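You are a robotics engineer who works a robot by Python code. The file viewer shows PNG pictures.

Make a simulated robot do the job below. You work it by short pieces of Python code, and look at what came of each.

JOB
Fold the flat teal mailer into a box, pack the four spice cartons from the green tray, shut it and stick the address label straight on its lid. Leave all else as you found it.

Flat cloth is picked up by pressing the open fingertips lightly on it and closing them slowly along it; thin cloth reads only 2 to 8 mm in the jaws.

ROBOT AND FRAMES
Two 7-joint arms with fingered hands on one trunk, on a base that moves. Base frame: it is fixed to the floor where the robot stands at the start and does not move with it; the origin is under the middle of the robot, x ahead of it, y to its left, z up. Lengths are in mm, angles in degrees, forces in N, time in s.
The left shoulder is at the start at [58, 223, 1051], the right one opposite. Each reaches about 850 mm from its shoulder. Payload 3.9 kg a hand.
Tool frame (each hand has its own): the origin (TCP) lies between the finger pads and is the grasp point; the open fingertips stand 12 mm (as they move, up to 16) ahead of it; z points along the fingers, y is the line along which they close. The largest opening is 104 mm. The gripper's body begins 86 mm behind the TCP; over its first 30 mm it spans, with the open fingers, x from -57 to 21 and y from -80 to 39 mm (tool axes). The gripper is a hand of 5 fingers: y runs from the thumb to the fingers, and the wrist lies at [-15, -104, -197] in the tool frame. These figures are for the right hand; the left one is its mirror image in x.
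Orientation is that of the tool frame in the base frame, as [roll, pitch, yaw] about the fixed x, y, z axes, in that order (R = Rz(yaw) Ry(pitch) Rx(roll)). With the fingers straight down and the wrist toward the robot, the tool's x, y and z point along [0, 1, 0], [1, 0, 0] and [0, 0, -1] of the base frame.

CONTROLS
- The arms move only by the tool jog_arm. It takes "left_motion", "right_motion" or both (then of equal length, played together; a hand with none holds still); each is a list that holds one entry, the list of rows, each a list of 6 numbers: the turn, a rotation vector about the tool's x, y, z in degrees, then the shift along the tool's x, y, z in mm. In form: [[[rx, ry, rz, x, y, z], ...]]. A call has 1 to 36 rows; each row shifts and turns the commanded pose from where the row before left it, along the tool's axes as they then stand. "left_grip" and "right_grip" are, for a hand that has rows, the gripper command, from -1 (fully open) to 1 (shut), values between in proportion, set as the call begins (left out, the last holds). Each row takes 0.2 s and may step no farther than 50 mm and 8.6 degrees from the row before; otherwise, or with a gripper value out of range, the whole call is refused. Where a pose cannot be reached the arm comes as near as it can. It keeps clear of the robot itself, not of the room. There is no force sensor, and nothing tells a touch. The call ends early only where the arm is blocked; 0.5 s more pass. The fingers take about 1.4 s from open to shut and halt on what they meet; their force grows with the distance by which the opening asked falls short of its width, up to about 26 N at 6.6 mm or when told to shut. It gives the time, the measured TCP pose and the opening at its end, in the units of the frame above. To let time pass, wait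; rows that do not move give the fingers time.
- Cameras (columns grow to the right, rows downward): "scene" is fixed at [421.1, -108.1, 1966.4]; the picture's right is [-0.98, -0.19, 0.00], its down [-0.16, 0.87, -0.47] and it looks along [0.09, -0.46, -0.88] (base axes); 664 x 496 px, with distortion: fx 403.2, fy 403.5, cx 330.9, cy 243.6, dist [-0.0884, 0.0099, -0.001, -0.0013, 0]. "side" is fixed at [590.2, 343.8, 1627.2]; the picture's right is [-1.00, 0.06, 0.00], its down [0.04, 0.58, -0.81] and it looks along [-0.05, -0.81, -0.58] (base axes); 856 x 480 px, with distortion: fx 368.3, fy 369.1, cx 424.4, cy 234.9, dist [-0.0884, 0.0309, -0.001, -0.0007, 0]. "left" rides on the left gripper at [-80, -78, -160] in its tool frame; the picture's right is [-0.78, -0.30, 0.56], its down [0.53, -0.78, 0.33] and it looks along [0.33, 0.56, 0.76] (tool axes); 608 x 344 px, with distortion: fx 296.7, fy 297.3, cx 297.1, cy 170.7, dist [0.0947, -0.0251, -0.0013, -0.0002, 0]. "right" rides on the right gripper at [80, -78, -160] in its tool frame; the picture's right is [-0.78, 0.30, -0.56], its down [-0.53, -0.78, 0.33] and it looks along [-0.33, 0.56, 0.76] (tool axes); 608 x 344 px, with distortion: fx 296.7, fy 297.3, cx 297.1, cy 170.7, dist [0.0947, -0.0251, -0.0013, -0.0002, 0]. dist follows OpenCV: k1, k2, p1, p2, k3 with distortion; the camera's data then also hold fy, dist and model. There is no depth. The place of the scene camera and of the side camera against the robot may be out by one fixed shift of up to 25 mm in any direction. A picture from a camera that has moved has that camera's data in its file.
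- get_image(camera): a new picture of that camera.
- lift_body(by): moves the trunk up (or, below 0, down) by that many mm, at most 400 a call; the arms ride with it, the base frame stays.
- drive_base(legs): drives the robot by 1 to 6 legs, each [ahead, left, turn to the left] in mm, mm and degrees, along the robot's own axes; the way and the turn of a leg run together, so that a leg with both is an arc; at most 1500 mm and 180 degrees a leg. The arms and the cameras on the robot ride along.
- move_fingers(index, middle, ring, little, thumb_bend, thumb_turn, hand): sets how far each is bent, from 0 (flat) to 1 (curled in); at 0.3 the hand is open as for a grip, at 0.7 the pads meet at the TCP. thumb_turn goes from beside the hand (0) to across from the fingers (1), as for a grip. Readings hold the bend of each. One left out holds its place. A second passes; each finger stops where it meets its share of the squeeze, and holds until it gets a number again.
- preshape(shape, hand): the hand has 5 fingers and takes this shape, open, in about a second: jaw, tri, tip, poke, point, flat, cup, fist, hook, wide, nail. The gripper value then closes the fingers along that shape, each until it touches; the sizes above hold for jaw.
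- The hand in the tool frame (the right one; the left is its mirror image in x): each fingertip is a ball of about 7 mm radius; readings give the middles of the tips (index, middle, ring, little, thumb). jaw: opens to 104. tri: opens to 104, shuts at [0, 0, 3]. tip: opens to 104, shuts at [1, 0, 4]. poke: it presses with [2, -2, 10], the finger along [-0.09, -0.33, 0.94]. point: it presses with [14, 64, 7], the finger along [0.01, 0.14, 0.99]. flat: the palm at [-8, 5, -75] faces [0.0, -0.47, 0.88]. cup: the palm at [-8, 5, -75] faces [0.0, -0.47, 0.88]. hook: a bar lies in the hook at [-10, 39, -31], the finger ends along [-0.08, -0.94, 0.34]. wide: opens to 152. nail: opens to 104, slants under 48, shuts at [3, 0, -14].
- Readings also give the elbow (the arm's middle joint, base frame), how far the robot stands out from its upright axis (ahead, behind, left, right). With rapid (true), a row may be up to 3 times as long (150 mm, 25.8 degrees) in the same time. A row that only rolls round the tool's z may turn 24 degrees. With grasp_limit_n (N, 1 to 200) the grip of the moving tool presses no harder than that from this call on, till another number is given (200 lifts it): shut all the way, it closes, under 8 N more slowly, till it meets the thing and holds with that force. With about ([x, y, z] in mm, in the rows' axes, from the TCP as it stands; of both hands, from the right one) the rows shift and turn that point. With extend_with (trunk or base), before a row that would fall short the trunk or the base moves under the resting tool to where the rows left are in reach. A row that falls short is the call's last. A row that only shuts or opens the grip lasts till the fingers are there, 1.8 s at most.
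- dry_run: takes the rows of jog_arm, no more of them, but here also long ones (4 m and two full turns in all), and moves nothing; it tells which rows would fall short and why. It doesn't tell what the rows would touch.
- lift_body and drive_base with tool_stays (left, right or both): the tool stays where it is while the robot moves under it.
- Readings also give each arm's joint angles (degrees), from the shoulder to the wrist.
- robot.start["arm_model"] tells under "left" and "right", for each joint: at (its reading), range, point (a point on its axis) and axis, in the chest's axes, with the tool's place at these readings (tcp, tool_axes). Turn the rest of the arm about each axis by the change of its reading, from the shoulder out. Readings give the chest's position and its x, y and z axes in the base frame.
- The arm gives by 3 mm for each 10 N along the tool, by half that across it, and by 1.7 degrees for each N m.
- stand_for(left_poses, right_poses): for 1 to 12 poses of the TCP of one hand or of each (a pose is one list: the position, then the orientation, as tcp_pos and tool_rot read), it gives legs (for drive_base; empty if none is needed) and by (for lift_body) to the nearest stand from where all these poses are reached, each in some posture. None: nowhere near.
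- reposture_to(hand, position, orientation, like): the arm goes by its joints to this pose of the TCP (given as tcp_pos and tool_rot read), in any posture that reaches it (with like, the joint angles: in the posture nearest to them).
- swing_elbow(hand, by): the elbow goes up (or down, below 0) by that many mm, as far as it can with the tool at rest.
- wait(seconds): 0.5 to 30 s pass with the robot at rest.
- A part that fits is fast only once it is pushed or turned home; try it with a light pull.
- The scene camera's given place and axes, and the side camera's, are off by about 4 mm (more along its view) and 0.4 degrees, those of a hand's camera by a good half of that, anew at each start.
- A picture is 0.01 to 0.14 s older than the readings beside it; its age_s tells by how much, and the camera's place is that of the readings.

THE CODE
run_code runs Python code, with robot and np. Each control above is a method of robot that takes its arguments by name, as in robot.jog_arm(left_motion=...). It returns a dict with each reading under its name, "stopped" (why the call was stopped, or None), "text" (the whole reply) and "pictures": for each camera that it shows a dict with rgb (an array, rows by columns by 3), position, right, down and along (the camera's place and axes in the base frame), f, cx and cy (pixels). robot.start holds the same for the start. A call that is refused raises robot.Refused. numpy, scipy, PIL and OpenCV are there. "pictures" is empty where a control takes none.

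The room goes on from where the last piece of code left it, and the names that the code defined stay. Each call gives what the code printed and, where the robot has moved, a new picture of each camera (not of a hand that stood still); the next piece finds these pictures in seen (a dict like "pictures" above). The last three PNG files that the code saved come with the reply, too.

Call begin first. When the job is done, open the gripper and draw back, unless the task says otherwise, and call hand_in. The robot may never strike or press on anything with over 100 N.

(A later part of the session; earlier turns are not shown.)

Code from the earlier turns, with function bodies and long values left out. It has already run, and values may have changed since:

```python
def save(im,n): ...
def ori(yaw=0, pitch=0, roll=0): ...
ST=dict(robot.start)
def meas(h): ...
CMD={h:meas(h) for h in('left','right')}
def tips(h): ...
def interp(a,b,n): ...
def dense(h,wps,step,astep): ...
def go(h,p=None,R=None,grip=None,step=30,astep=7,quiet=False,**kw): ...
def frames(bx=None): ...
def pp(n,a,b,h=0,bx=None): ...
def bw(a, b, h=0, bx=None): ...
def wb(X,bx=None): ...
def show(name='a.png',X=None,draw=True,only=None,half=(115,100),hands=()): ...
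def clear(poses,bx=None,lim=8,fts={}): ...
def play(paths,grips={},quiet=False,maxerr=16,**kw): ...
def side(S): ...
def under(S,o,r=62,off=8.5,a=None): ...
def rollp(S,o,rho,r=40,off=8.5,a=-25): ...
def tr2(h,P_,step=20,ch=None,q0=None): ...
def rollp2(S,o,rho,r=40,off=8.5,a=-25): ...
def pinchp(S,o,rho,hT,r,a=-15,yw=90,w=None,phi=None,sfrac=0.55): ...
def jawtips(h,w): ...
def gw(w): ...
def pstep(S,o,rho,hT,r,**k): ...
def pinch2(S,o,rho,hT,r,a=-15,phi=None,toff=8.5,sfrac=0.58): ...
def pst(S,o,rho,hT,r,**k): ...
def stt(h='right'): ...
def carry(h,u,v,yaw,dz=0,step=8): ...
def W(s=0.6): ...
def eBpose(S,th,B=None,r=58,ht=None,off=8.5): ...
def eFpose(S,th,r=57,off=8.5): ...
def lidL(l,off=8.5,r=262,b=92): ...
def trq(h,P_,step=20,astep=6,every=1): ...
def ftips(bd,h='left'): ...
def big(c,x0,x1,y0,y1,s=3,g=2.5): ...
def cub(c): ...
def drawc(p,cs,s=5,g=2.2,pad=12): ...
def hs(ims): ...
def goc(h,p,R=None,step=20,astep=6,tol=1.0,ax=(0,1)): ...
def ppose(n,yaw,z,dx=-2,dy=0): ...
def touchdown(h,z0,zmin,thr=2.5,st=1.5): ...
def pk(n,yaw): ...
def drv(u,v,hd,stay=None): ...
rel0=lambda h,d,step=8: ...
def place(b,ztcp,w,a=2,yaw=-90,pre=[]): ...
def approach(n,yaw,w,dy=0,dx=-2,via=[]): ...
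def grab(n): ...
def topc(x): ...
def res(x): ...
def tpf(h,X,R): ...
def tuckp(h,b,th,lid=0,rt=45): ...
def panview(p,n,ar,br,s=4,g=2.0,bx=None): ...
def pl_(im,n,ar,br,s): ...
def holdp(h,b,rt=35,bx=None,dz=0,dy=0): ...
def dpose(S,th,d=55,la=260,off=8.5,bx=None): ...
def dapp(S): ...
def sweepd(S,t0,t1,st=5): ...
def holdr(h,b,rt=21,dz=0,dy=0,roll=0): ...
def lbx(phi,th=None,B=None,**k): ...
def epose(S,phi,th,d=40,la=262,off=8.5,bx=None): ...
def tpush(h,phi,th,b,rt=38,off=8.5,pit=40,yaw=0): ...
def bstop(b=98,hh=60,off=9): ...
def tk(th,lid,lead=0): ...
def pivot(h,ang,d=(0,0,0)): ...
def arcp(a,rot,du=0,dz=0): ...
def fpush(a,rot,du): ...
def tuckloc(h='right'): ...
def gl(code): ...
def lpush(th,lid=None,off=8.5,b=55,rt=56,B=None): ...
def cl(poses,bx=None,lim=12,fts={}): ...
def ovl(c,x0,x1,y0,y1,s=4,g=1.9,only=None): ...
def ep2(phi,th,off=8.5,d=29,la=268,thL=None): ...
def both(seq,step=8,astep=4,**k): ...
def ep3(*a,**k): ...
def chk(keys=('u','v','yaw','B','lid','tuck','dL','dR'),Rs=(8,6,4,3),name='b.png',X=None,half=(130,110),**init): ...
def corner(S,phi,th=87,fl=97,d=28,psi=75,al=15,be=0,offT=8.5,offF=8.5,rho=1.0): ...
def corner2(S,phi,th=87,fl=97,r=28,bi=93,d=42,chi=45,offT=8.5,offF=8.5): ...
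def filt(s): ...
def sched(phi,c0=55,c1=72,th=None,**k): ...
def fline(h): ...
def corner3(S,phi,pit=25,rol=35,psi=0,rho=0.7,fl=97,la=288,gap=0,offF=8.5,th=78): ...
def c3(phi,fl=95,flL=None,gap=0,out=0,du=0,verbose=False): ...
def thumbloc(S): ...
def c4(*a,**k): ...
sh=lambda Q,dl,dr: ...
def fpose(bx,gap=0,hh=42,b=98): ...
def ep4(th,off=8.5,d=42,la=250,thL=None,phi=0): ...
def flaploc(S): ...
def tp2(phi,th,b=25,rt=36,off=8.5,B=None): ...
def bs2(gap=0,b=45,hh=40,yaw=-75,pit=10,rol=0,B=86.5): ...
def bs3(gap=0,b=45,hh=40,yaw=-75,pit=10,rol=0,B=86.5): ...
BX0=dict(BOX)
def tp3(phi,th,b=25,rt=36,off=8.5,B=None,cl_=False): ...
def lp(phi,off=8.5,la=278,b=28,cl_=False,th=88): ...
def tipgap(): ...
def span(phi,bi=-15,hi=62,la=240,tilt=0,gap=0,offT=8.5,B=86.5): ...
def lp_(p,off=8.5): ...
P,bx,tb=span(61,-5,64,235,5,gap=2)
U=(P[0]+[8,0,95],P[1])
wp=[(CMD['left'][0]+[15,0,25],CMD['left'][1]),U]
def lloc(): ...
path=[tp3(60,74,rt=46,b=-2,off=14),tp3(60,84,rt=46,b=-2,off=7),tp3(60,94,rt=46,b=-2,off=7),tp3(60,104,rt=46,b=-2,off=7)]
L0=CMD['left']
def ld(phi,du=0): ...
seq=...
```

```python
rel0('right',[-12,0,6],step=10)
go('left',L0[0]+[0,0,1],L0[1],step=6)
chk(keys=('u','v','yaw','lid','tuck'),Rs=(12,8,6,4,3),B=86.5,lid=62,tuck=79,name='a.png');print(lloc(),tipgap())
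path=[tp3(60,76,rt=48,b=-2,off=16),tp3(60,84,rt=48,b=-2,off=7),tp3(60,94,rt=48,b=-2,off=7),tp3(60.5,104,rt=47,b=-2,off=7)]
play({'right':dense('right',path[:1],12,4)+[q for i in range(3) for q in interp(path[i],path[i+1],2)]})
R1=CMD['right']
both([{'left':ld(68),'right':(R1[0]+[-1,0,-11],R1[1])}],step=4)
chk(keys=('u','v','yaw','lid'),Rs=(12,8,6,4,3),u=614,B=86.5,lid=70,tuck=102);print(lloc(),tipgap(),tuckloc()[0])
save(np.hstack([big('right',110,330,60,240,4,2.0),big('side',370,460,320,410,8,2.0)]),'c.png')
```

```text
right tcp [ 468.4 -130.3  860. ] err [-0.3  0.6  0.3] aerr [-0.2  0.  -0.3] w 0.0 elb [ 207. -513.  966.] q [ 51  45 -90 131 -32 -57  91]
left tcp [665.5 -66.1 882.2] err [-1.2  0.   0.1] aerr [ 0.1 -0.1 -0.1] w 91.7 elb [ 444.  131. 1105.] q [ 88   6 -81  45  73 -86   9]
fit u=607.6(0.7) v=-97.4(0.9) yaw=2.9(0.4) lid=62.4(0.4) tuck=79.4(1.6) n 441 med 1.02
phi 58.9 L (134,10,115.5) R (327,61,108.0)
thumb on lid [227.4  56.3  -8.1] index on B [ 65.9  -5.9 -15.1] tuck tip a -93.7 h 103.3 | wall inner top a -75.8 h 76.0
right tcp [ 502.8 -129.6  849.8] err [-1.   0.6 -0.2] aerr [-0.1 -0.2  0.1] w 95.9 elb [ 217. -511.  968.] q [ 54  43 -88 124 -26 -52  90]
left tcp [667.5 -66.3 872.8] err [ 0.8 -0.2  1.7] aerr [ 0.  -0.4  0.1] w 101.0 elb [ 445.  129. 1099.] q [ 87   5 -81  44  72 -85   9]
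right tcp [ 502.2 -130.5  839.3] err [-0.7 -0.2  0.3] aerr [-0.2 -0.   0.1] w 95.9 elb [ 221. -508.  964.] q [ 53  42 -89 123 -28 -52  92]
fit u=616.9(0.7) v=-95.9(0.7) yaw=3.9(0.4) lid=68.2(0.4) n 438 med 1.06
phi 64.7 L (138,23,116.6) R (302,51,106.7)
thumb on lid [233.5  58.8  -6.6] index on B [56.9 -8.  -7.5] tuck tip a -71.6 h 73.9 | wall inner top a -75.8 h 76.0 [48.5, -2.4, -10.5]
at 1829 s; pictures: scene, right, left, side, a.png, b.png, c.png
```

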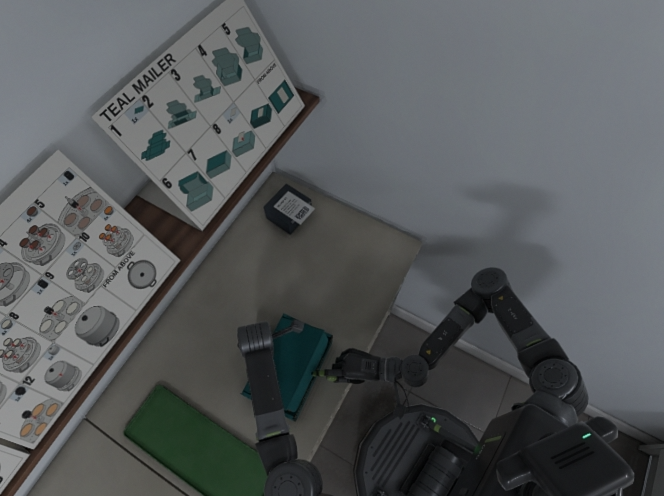

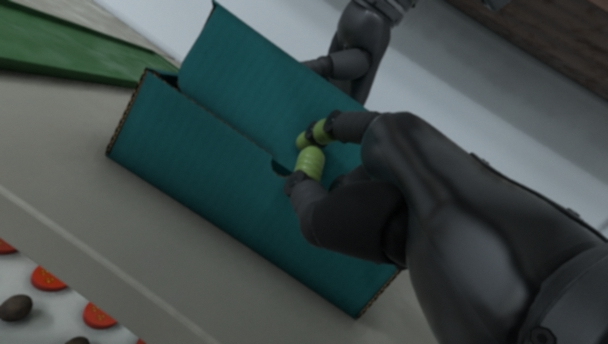

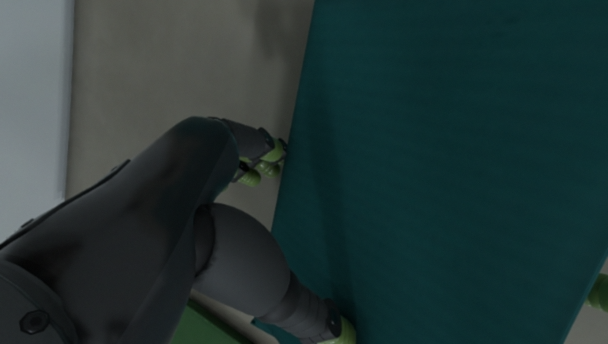

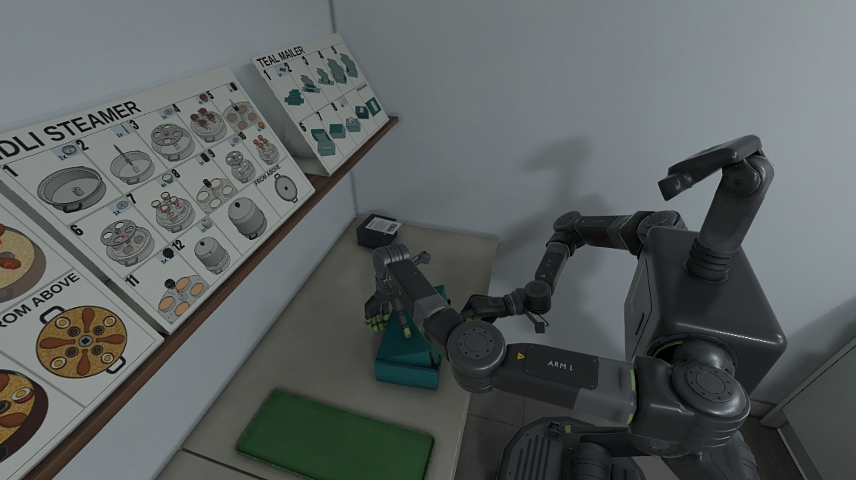

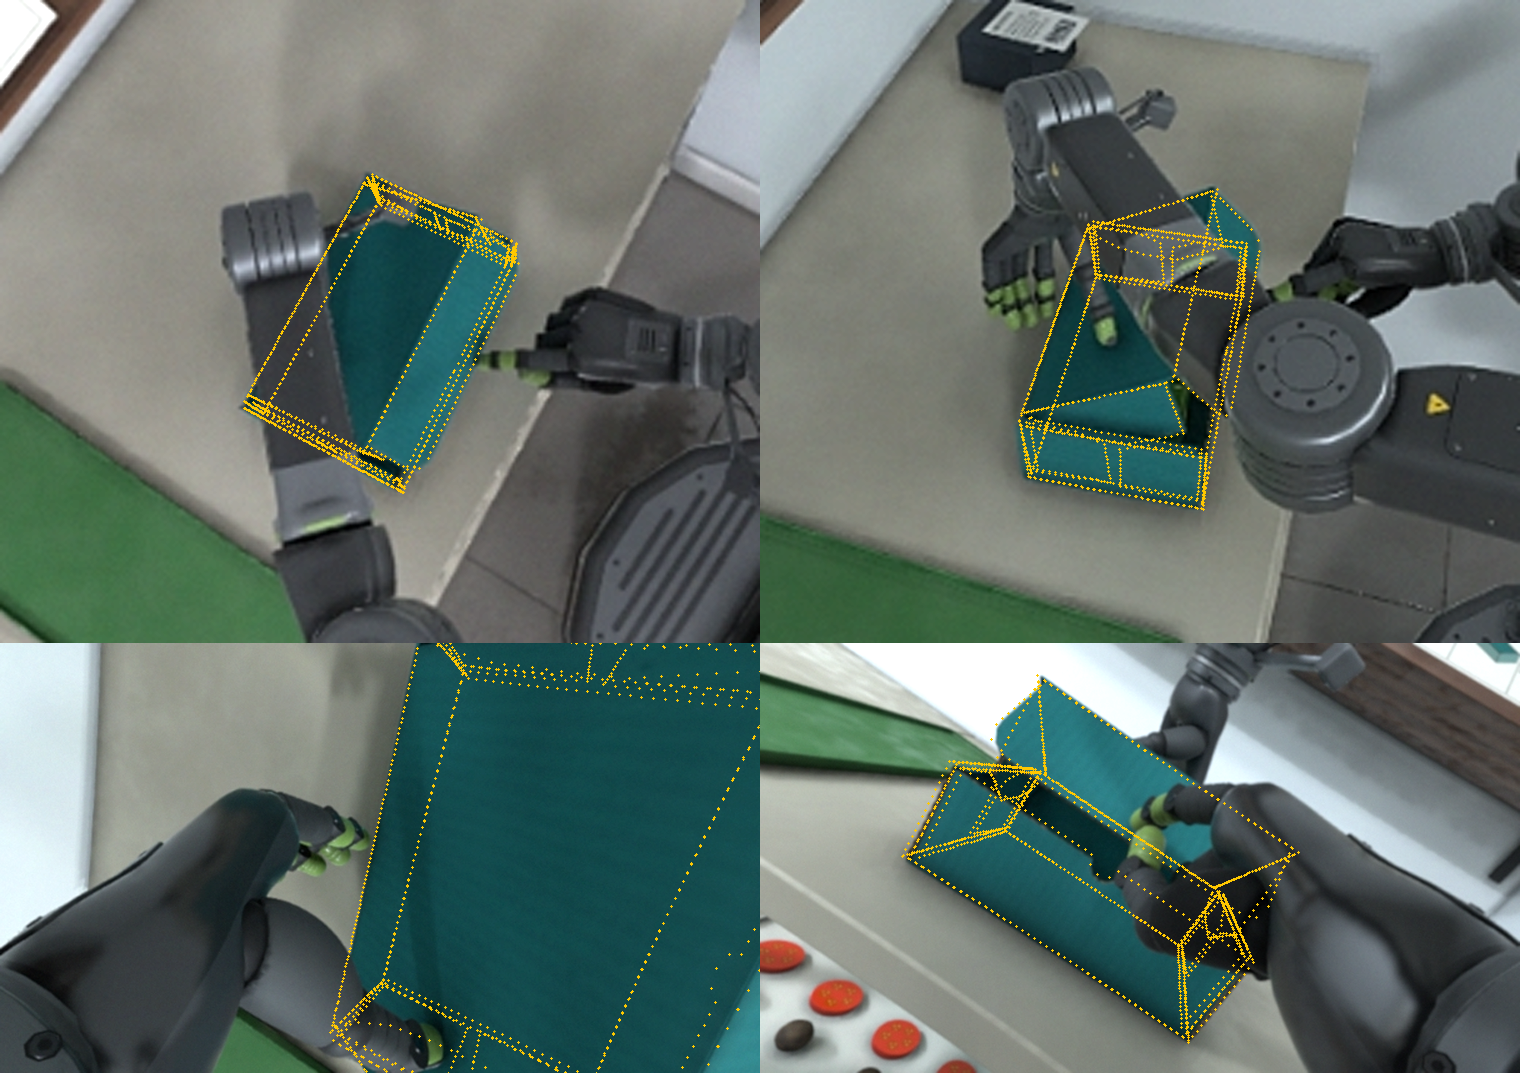

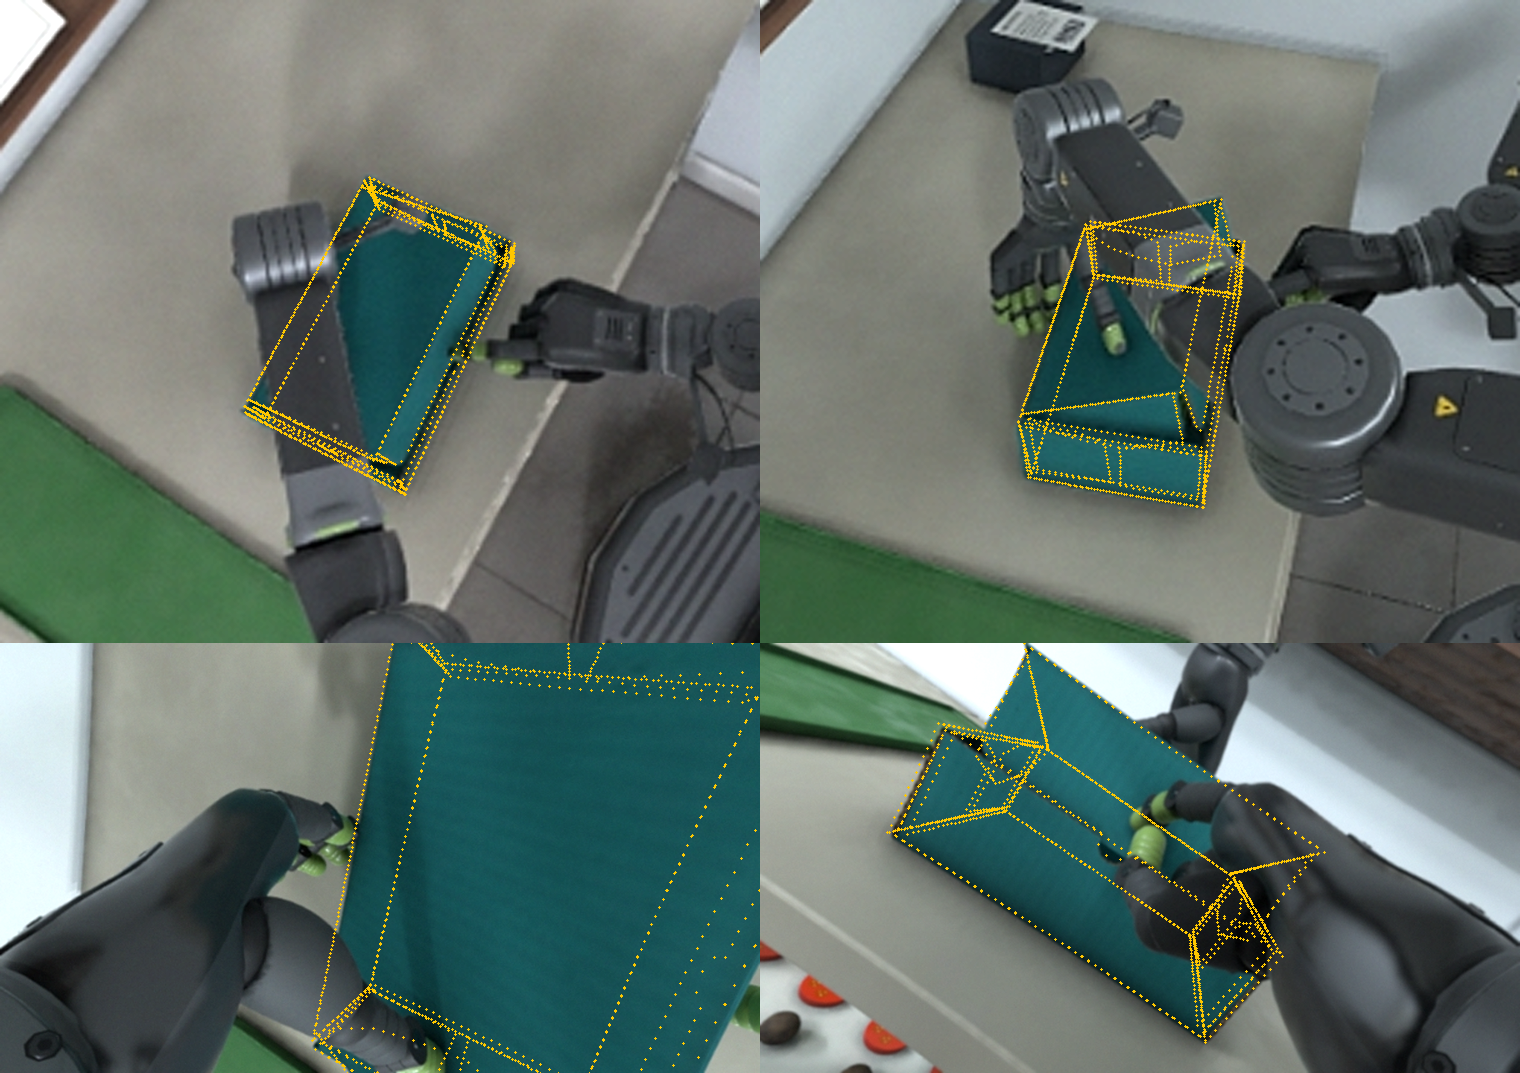

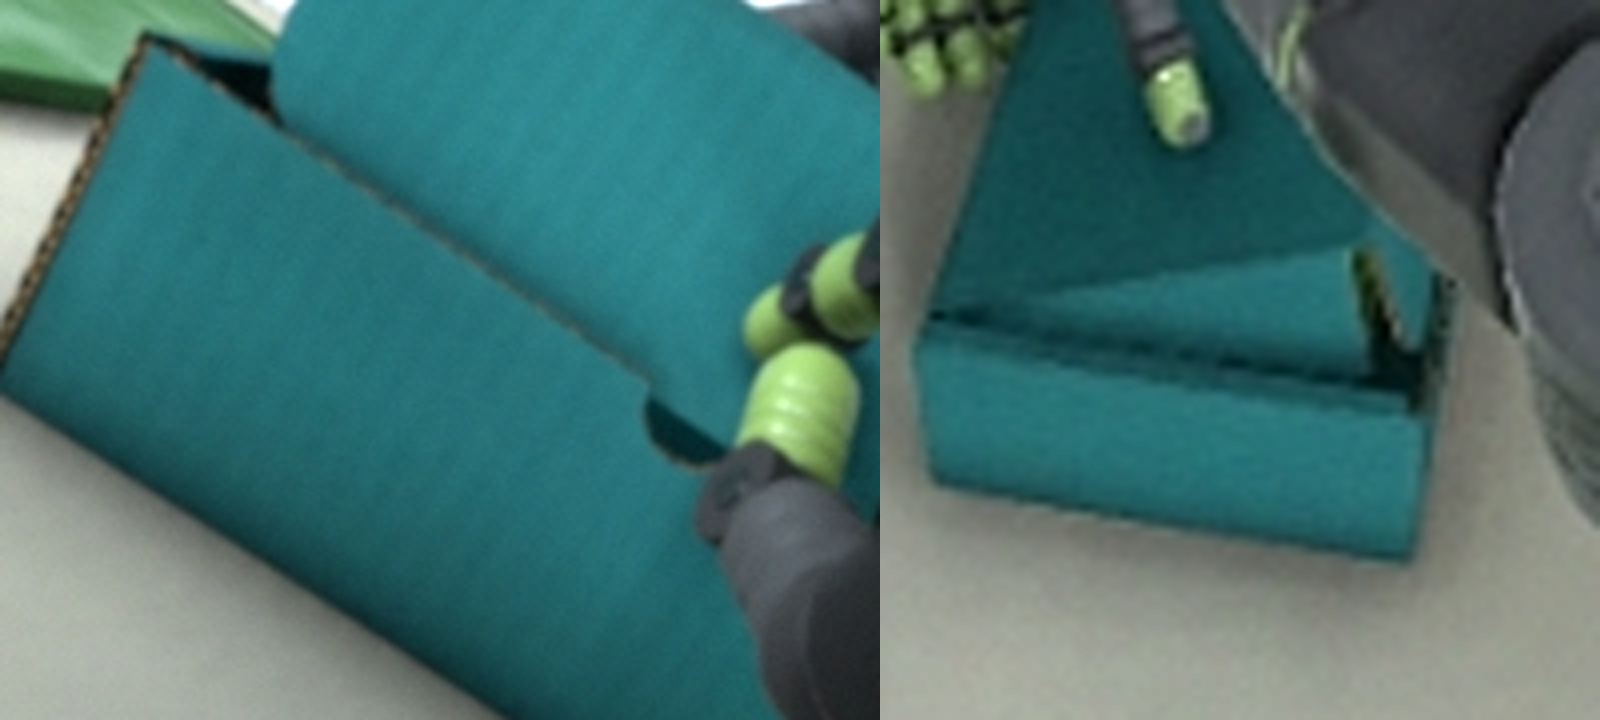

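```python
R1=CMD['right'];print(wb(tips('right')[0]))
both([{'left':ld(73),'right':(R1[0]+[-1,0,-6],R1[1])},{'left':ld(79),'right':(R1[0]+[-3,0,-8],R1[1])}],step=4,quiet=True)
both([{'left':ld(82),'right':(R1[0]+[-22,0,-3],R1[1])}],step=10)
chk(keys=('u','v','yaw','lid'),Rs=(12,8,6,4,3),u=614,B=86.5,lid=80,tuck=95);print(lloc(),tipgap(),ST['left_fingertips'])
save(np.hstack([big('right',110,330,60,240,4,2.0),big('side',370,460,320,410,8,2.0)]),'c.png')
```

```text
[-75.9  -2.4  95. ]
left tcp [666.7 -67.1 853.5] err [ 0.  -1.   1.9] aerr [-0.   0.1  0.1] w 92.9 elb [ 443.  125. 1088.] q [ 86   4 -81  43  72 -83   8]
right tcp [ 480.7 -130.1  836.5] err [-0.1  0.1  0.5] aerr [-0.3  0.2 -0.1] w 0.0 elb [ 208. -511.  958.] q [ 50  44 -89 126 -30 -54  91]
fit u=607.3(0.6) v=-94.1(0.7) yaw=1.9(0.4) lid=80.6(0.5) n 419 med 1.08
phi 77.1 L (137,41,110.3) R (318,21,103.2)
thumb on lid [215.5  54.2  -4.4] index on B [40.5 -3.  -9.7] tuck tip a -75.9 h 42.1 | wall inner top a -75.8 h 76.0 [[-6.8, 48.2, 4.8], [11.3, 59.6, 3.2], [28.2, 60.0, 0.3], [44.2, 57.8, -19.1], [-0.1, -55.9, 2.0]]
at 1832 s; pictures: scene, right, left, side, b.png, c.png
```

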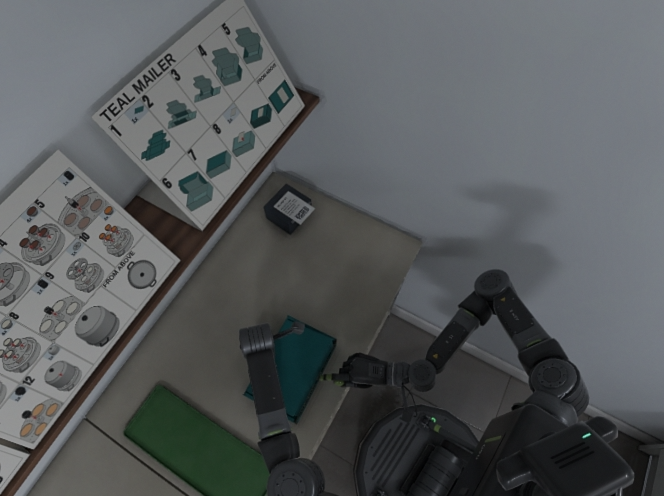

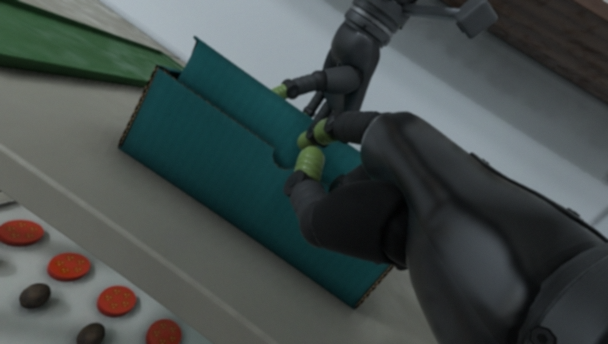

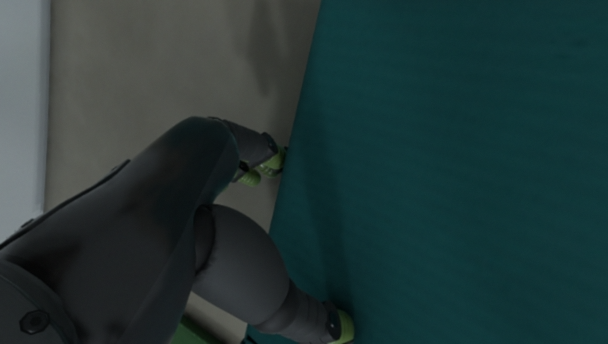

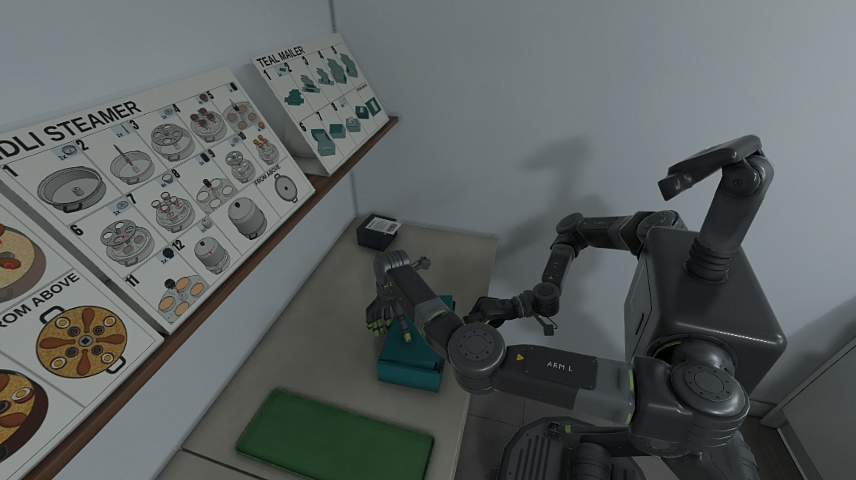

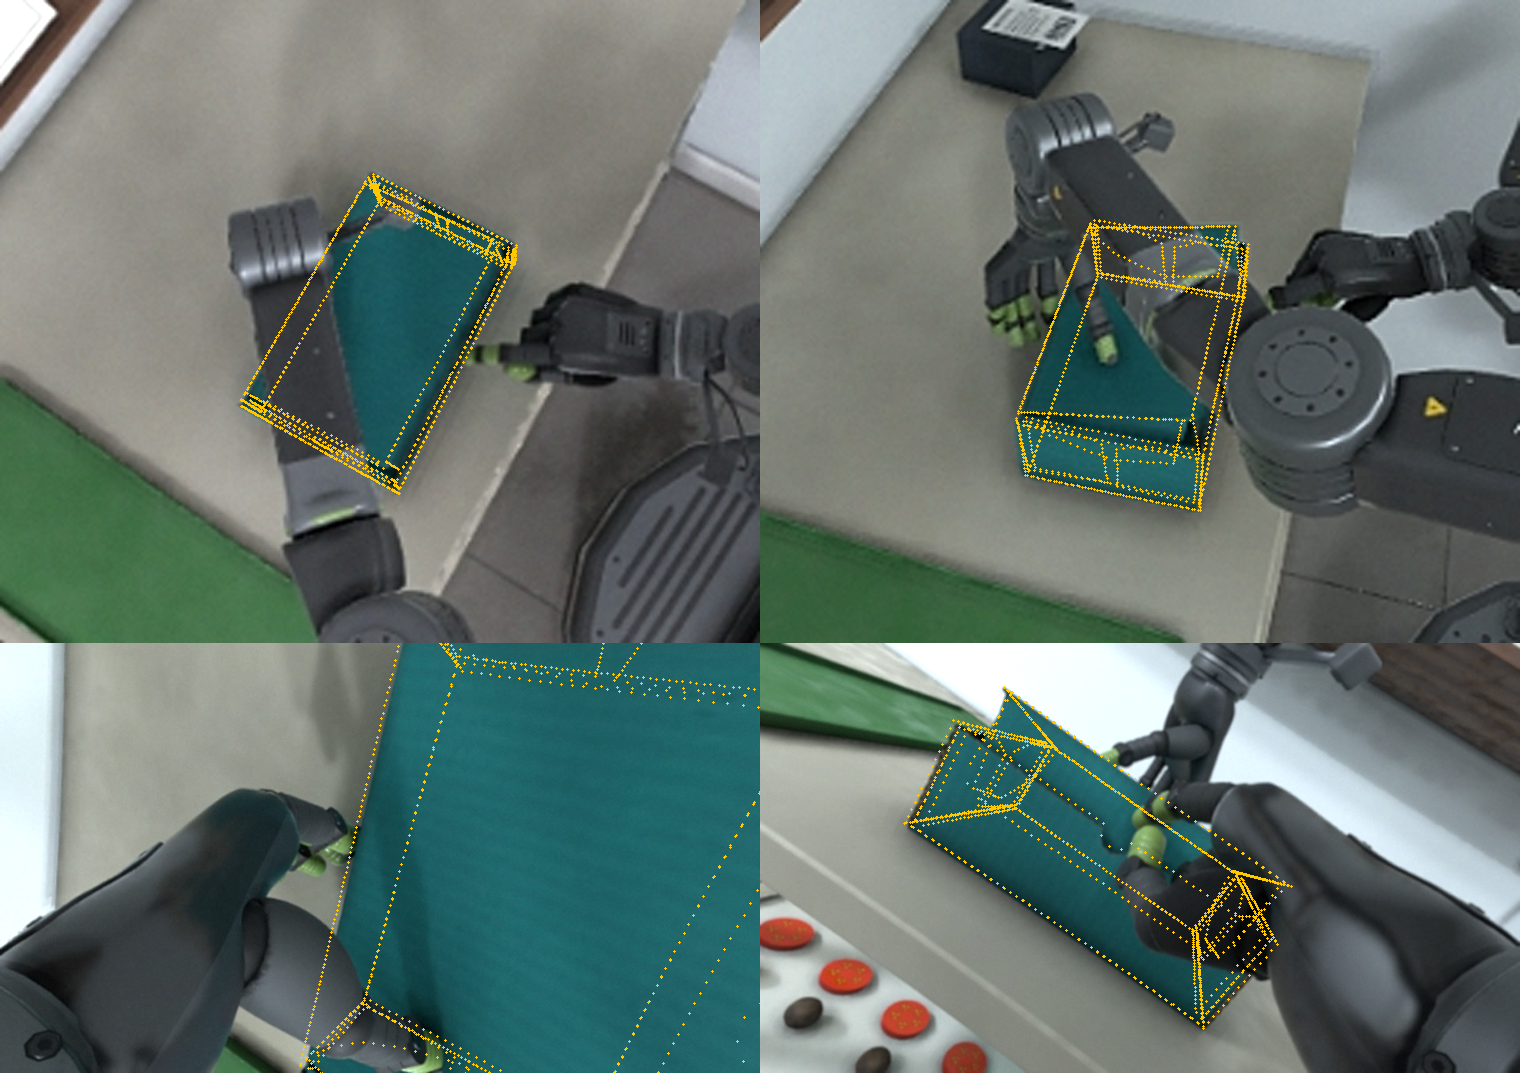

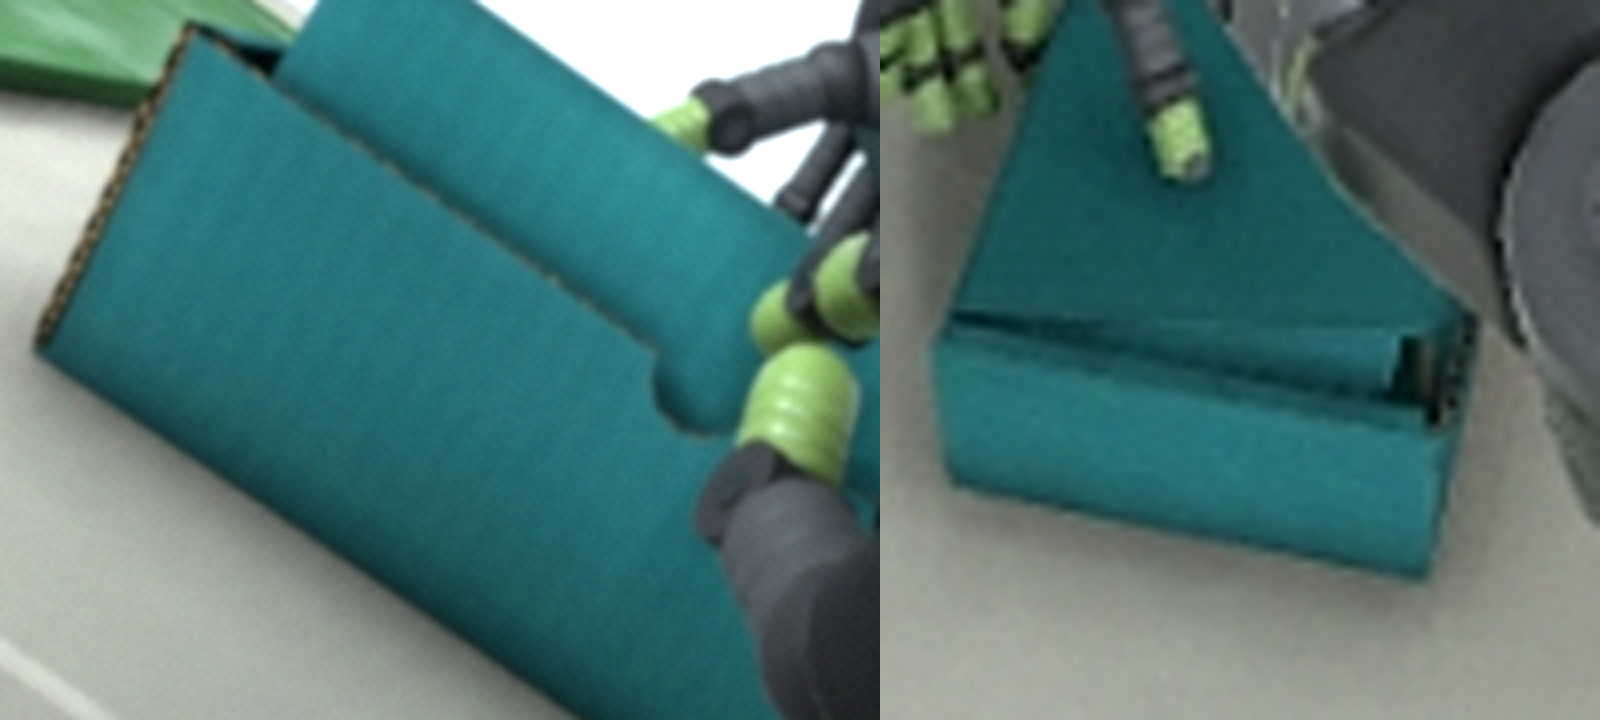

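```python
BX0.update(u=607.5,v=-94.5,yaw=2.0)
def top(phi,off=8.5,la=284,b=-25,pit=22,B=87):
    bx=dict(BX0);bx.update(B=B,lid=phi+90-B)
    return tpf('right',pp('lid',la,b,-off,bx),ori(BX0['yaw']+15,pit,8))
wp=[(CMD['right'][0]+[0,-8,45],CMD['right'][1]),top(77,28),top(77,9),top(80,7)]
print(tr2('right',wp+[top(90)]))
D=dense('right',wp,14,5)
for q in D: print(' '.join(s for s in clear({'right':q,'left':None},lim=10).split() if not s.startswith('l.')),end=' | ')
play({'right':D})
wl=[(CMD['left'][0]+[10,0,12],CMD['left'][1]),(CMD['left'][0]+[16,5,70],CMD['left'][1])]
print(tr2('left',wl));play({'left':dense('left',wl,12,5)})
chk(keys=('u','v','yaw','lid'),Rs=(12,8,6,4,3),B=87,lid=83,tuck=93)
```

```text
end [ 38.  37. -57. 124.  12. -60.  53.] minm 12 maxdq 17 err 0 elbv -502..-479
HANDS th-f0:104 | HANDS th-f0:105 | HANDS th-f0:104 | HANDS th-f0:105 | HANDS th-f0:95 | HANDS th-f0:86 | HANDS cam-f0:77 | HANDS cam-f0:67 | HANDS th-f0:72 | r.f0-lid:1 HANDS th-f0:75 | r.f0-lid:-7 r.f0-tuck:6 HANDS th-f0:79 | right tcp [ 506.6 -146.4  865.4] err [-0.8  1.9 -0.4] aerr [ 0.2 -0.2 -0.1] w 95.9 elb [ 252. -516. 1026.] q [ 69  43 -88 126  11 -58  80]
end [ 94.   2. -84.  36.  78. -87.   4.] minm 25 maxdq 5 err 0 elbv 114..115
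left tcp [682.4 -61.4 922.7] err [-0.3 -0.3  1.1] aerr [-0.   0.1  0. ] w 96.6 elb [ 446.  116. 1128.] q [ 93   2 -80  37  75 -88   4]
fit u=608.2(0.5) v=-93.8(0.7) yaw=2.1(0.4) lid=82.3(1.1) n 578 med 0.98
phi 79.3 L (127,-25,115.6) R (285,-3,86.9)
at 1839 s; pictures: scene, right, left, side, b.png
```

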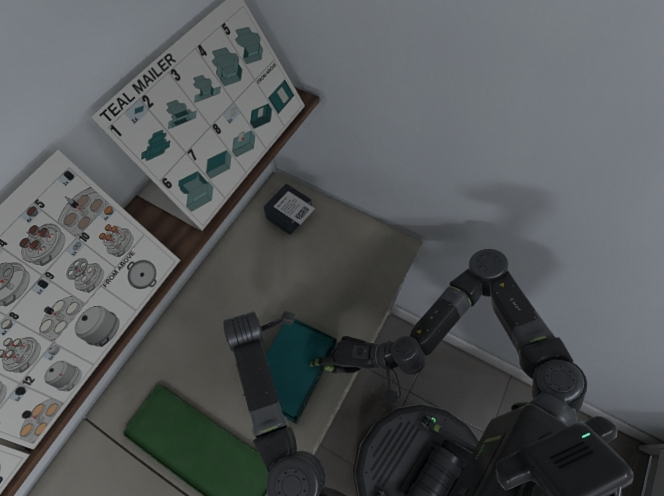

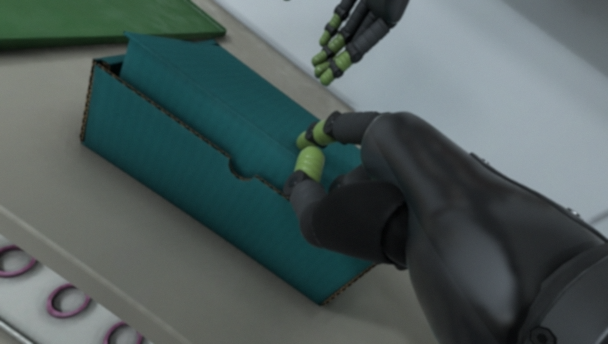

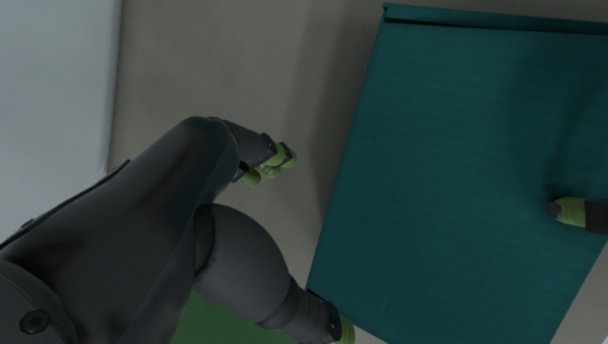

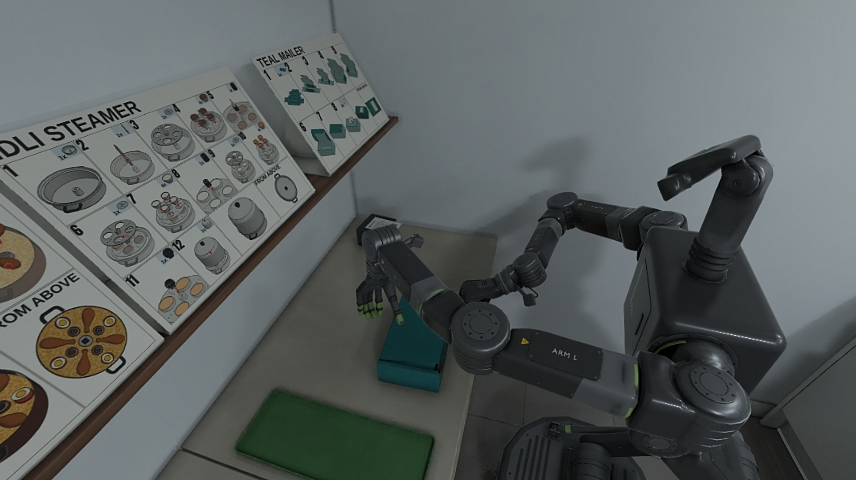

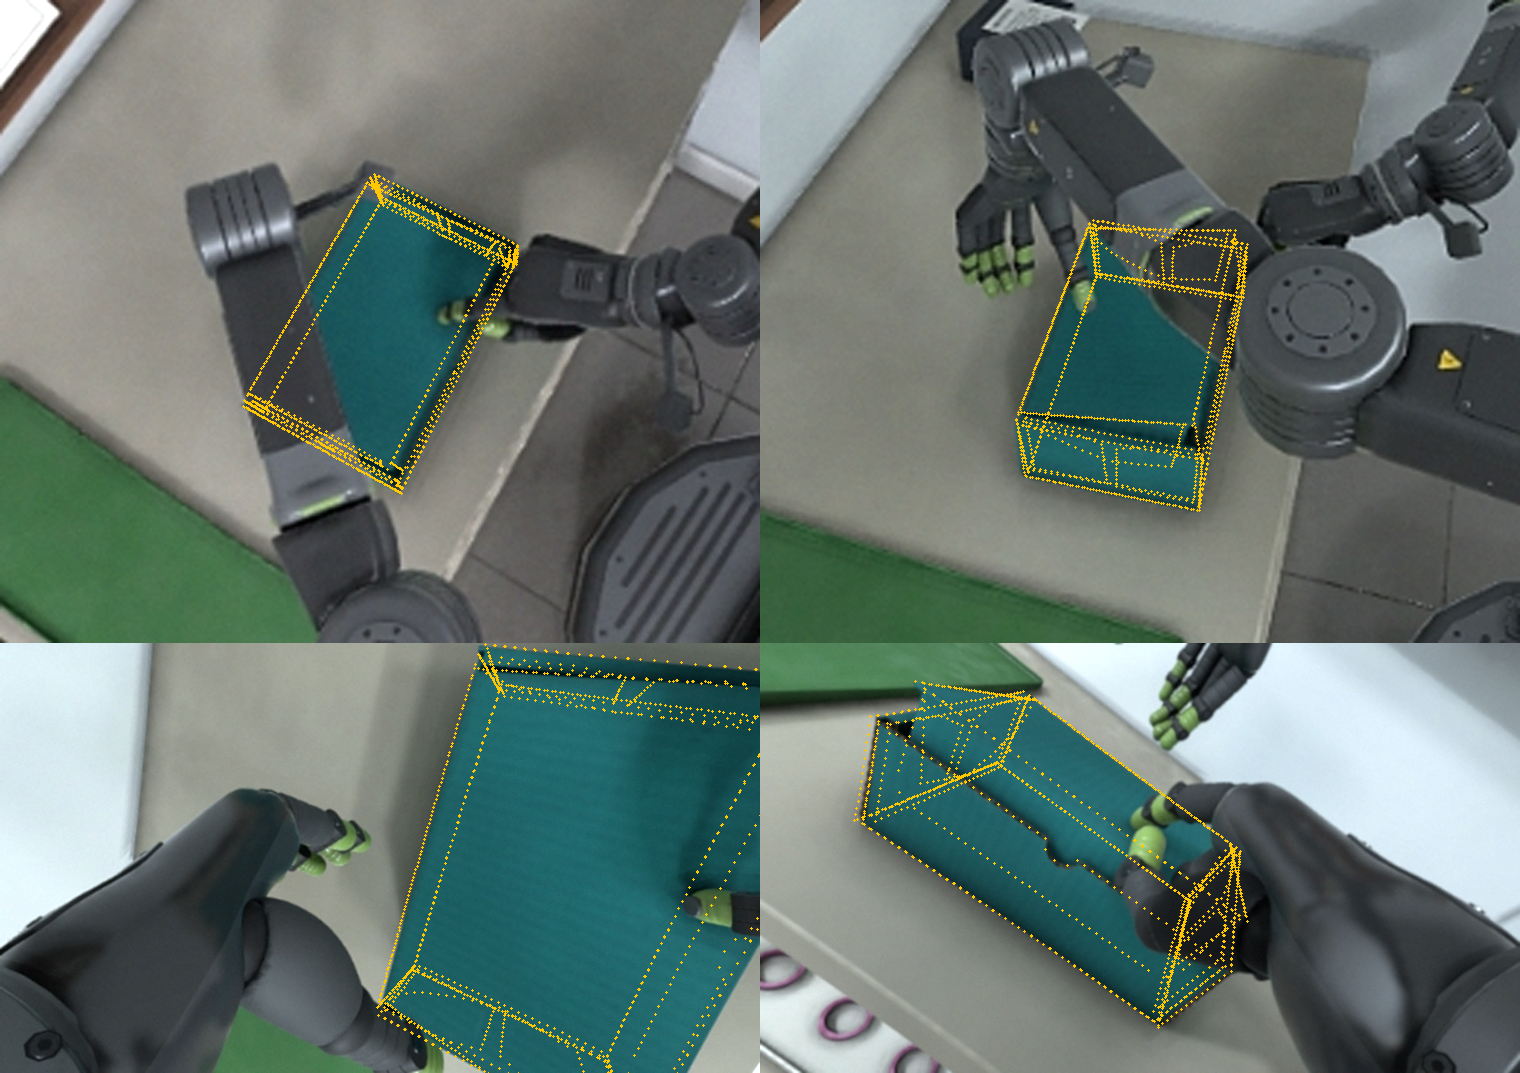

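```python
wl=[(np.array([660,20,980.]),ori(-55,-10,-15)),(np.array([560,130,900.]),ori(-25,5,-40))]
print(tr2('left',wl))
for q in dense('left',wl,40,12): print(' '.join(s for s in clear({'left':q,'right':None},lim=25).split() if not s.startswith('r.')),end=' | ')
play({'left':dense('left',wl,20,5)})
BX0.update(u=608.2,v=-93.8,yaw=2.1)
for p in (82,84,86,88,89,90,91,92):
    P=top(p,7);go('right',*P,step=5,quiet=True);e=meas('right')[0]-P[0];print(p,e.round(1),ST['right_fingertips'][0])
    if e[2]>2.8: break
chk(keys=('u','v','yaw','lid','B'),Rs=(8,6,4,3),B=87,lid=p+3,tuck=89)
show('c.png',X=bw(0,0,60),half=(70,60),draw=False)
```

```text
end [ 25.  60. -18. 104.  95. -55.  13.] minm 30 maxdq 11 err 0 elbv 153..432
HANDS f0-f0:141 | HANDS f0-f0:144 | HANDS f0-f0:155 | HANDS f0-f0:155 | HANDS f0-f0:161 | HANDS f0-f0:172 | HANDS f0-f0:189 | HANDS f0-f0:211 | left tcp [558.9 131.2 899.7] err [-1.1  1.2 -0.3] aerr [-0.   0.2  0.1] w 96.6 elb [ 248.  459. 1056.] q [ 46  73 -50 104 110 -40   9]
82 [-1.   0.3 -0.4] [14.3, 62.8, 0.3]
84 [-0.7  1.5 -0.1] [14.3, 62.8, 0.3]
86 [ 1.2 -0.6 -1. ] [14.3, 62.8, 0.3]
88 [-0.4 -0.4  0.2] [14.7, 61.9, 1.0]
89 [0.1 0.8 0.6] [13.5, 62.1, -0.4]
90 [ 0.1 -0.5  1. ] [12.1, 61.8, 1.0]
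91 [ 0.3  1.1 -0.8] [13.4, 61.9, -0.1]
92 [ 1.2  0.2 -0.1] [13.4, 61.9, -0.1]
fit u=609.2(0.6) v=-94.4(0.5) yaw=2.3(0.4) lid=252.6(30.0) B=87.7(2.3) n 783 med 1.01
phi 250.3 L (71,10,-88.3) R (27,-40,86.0)
at 1851 s; pictures: scene, right, left, side, b.png, c.png
```

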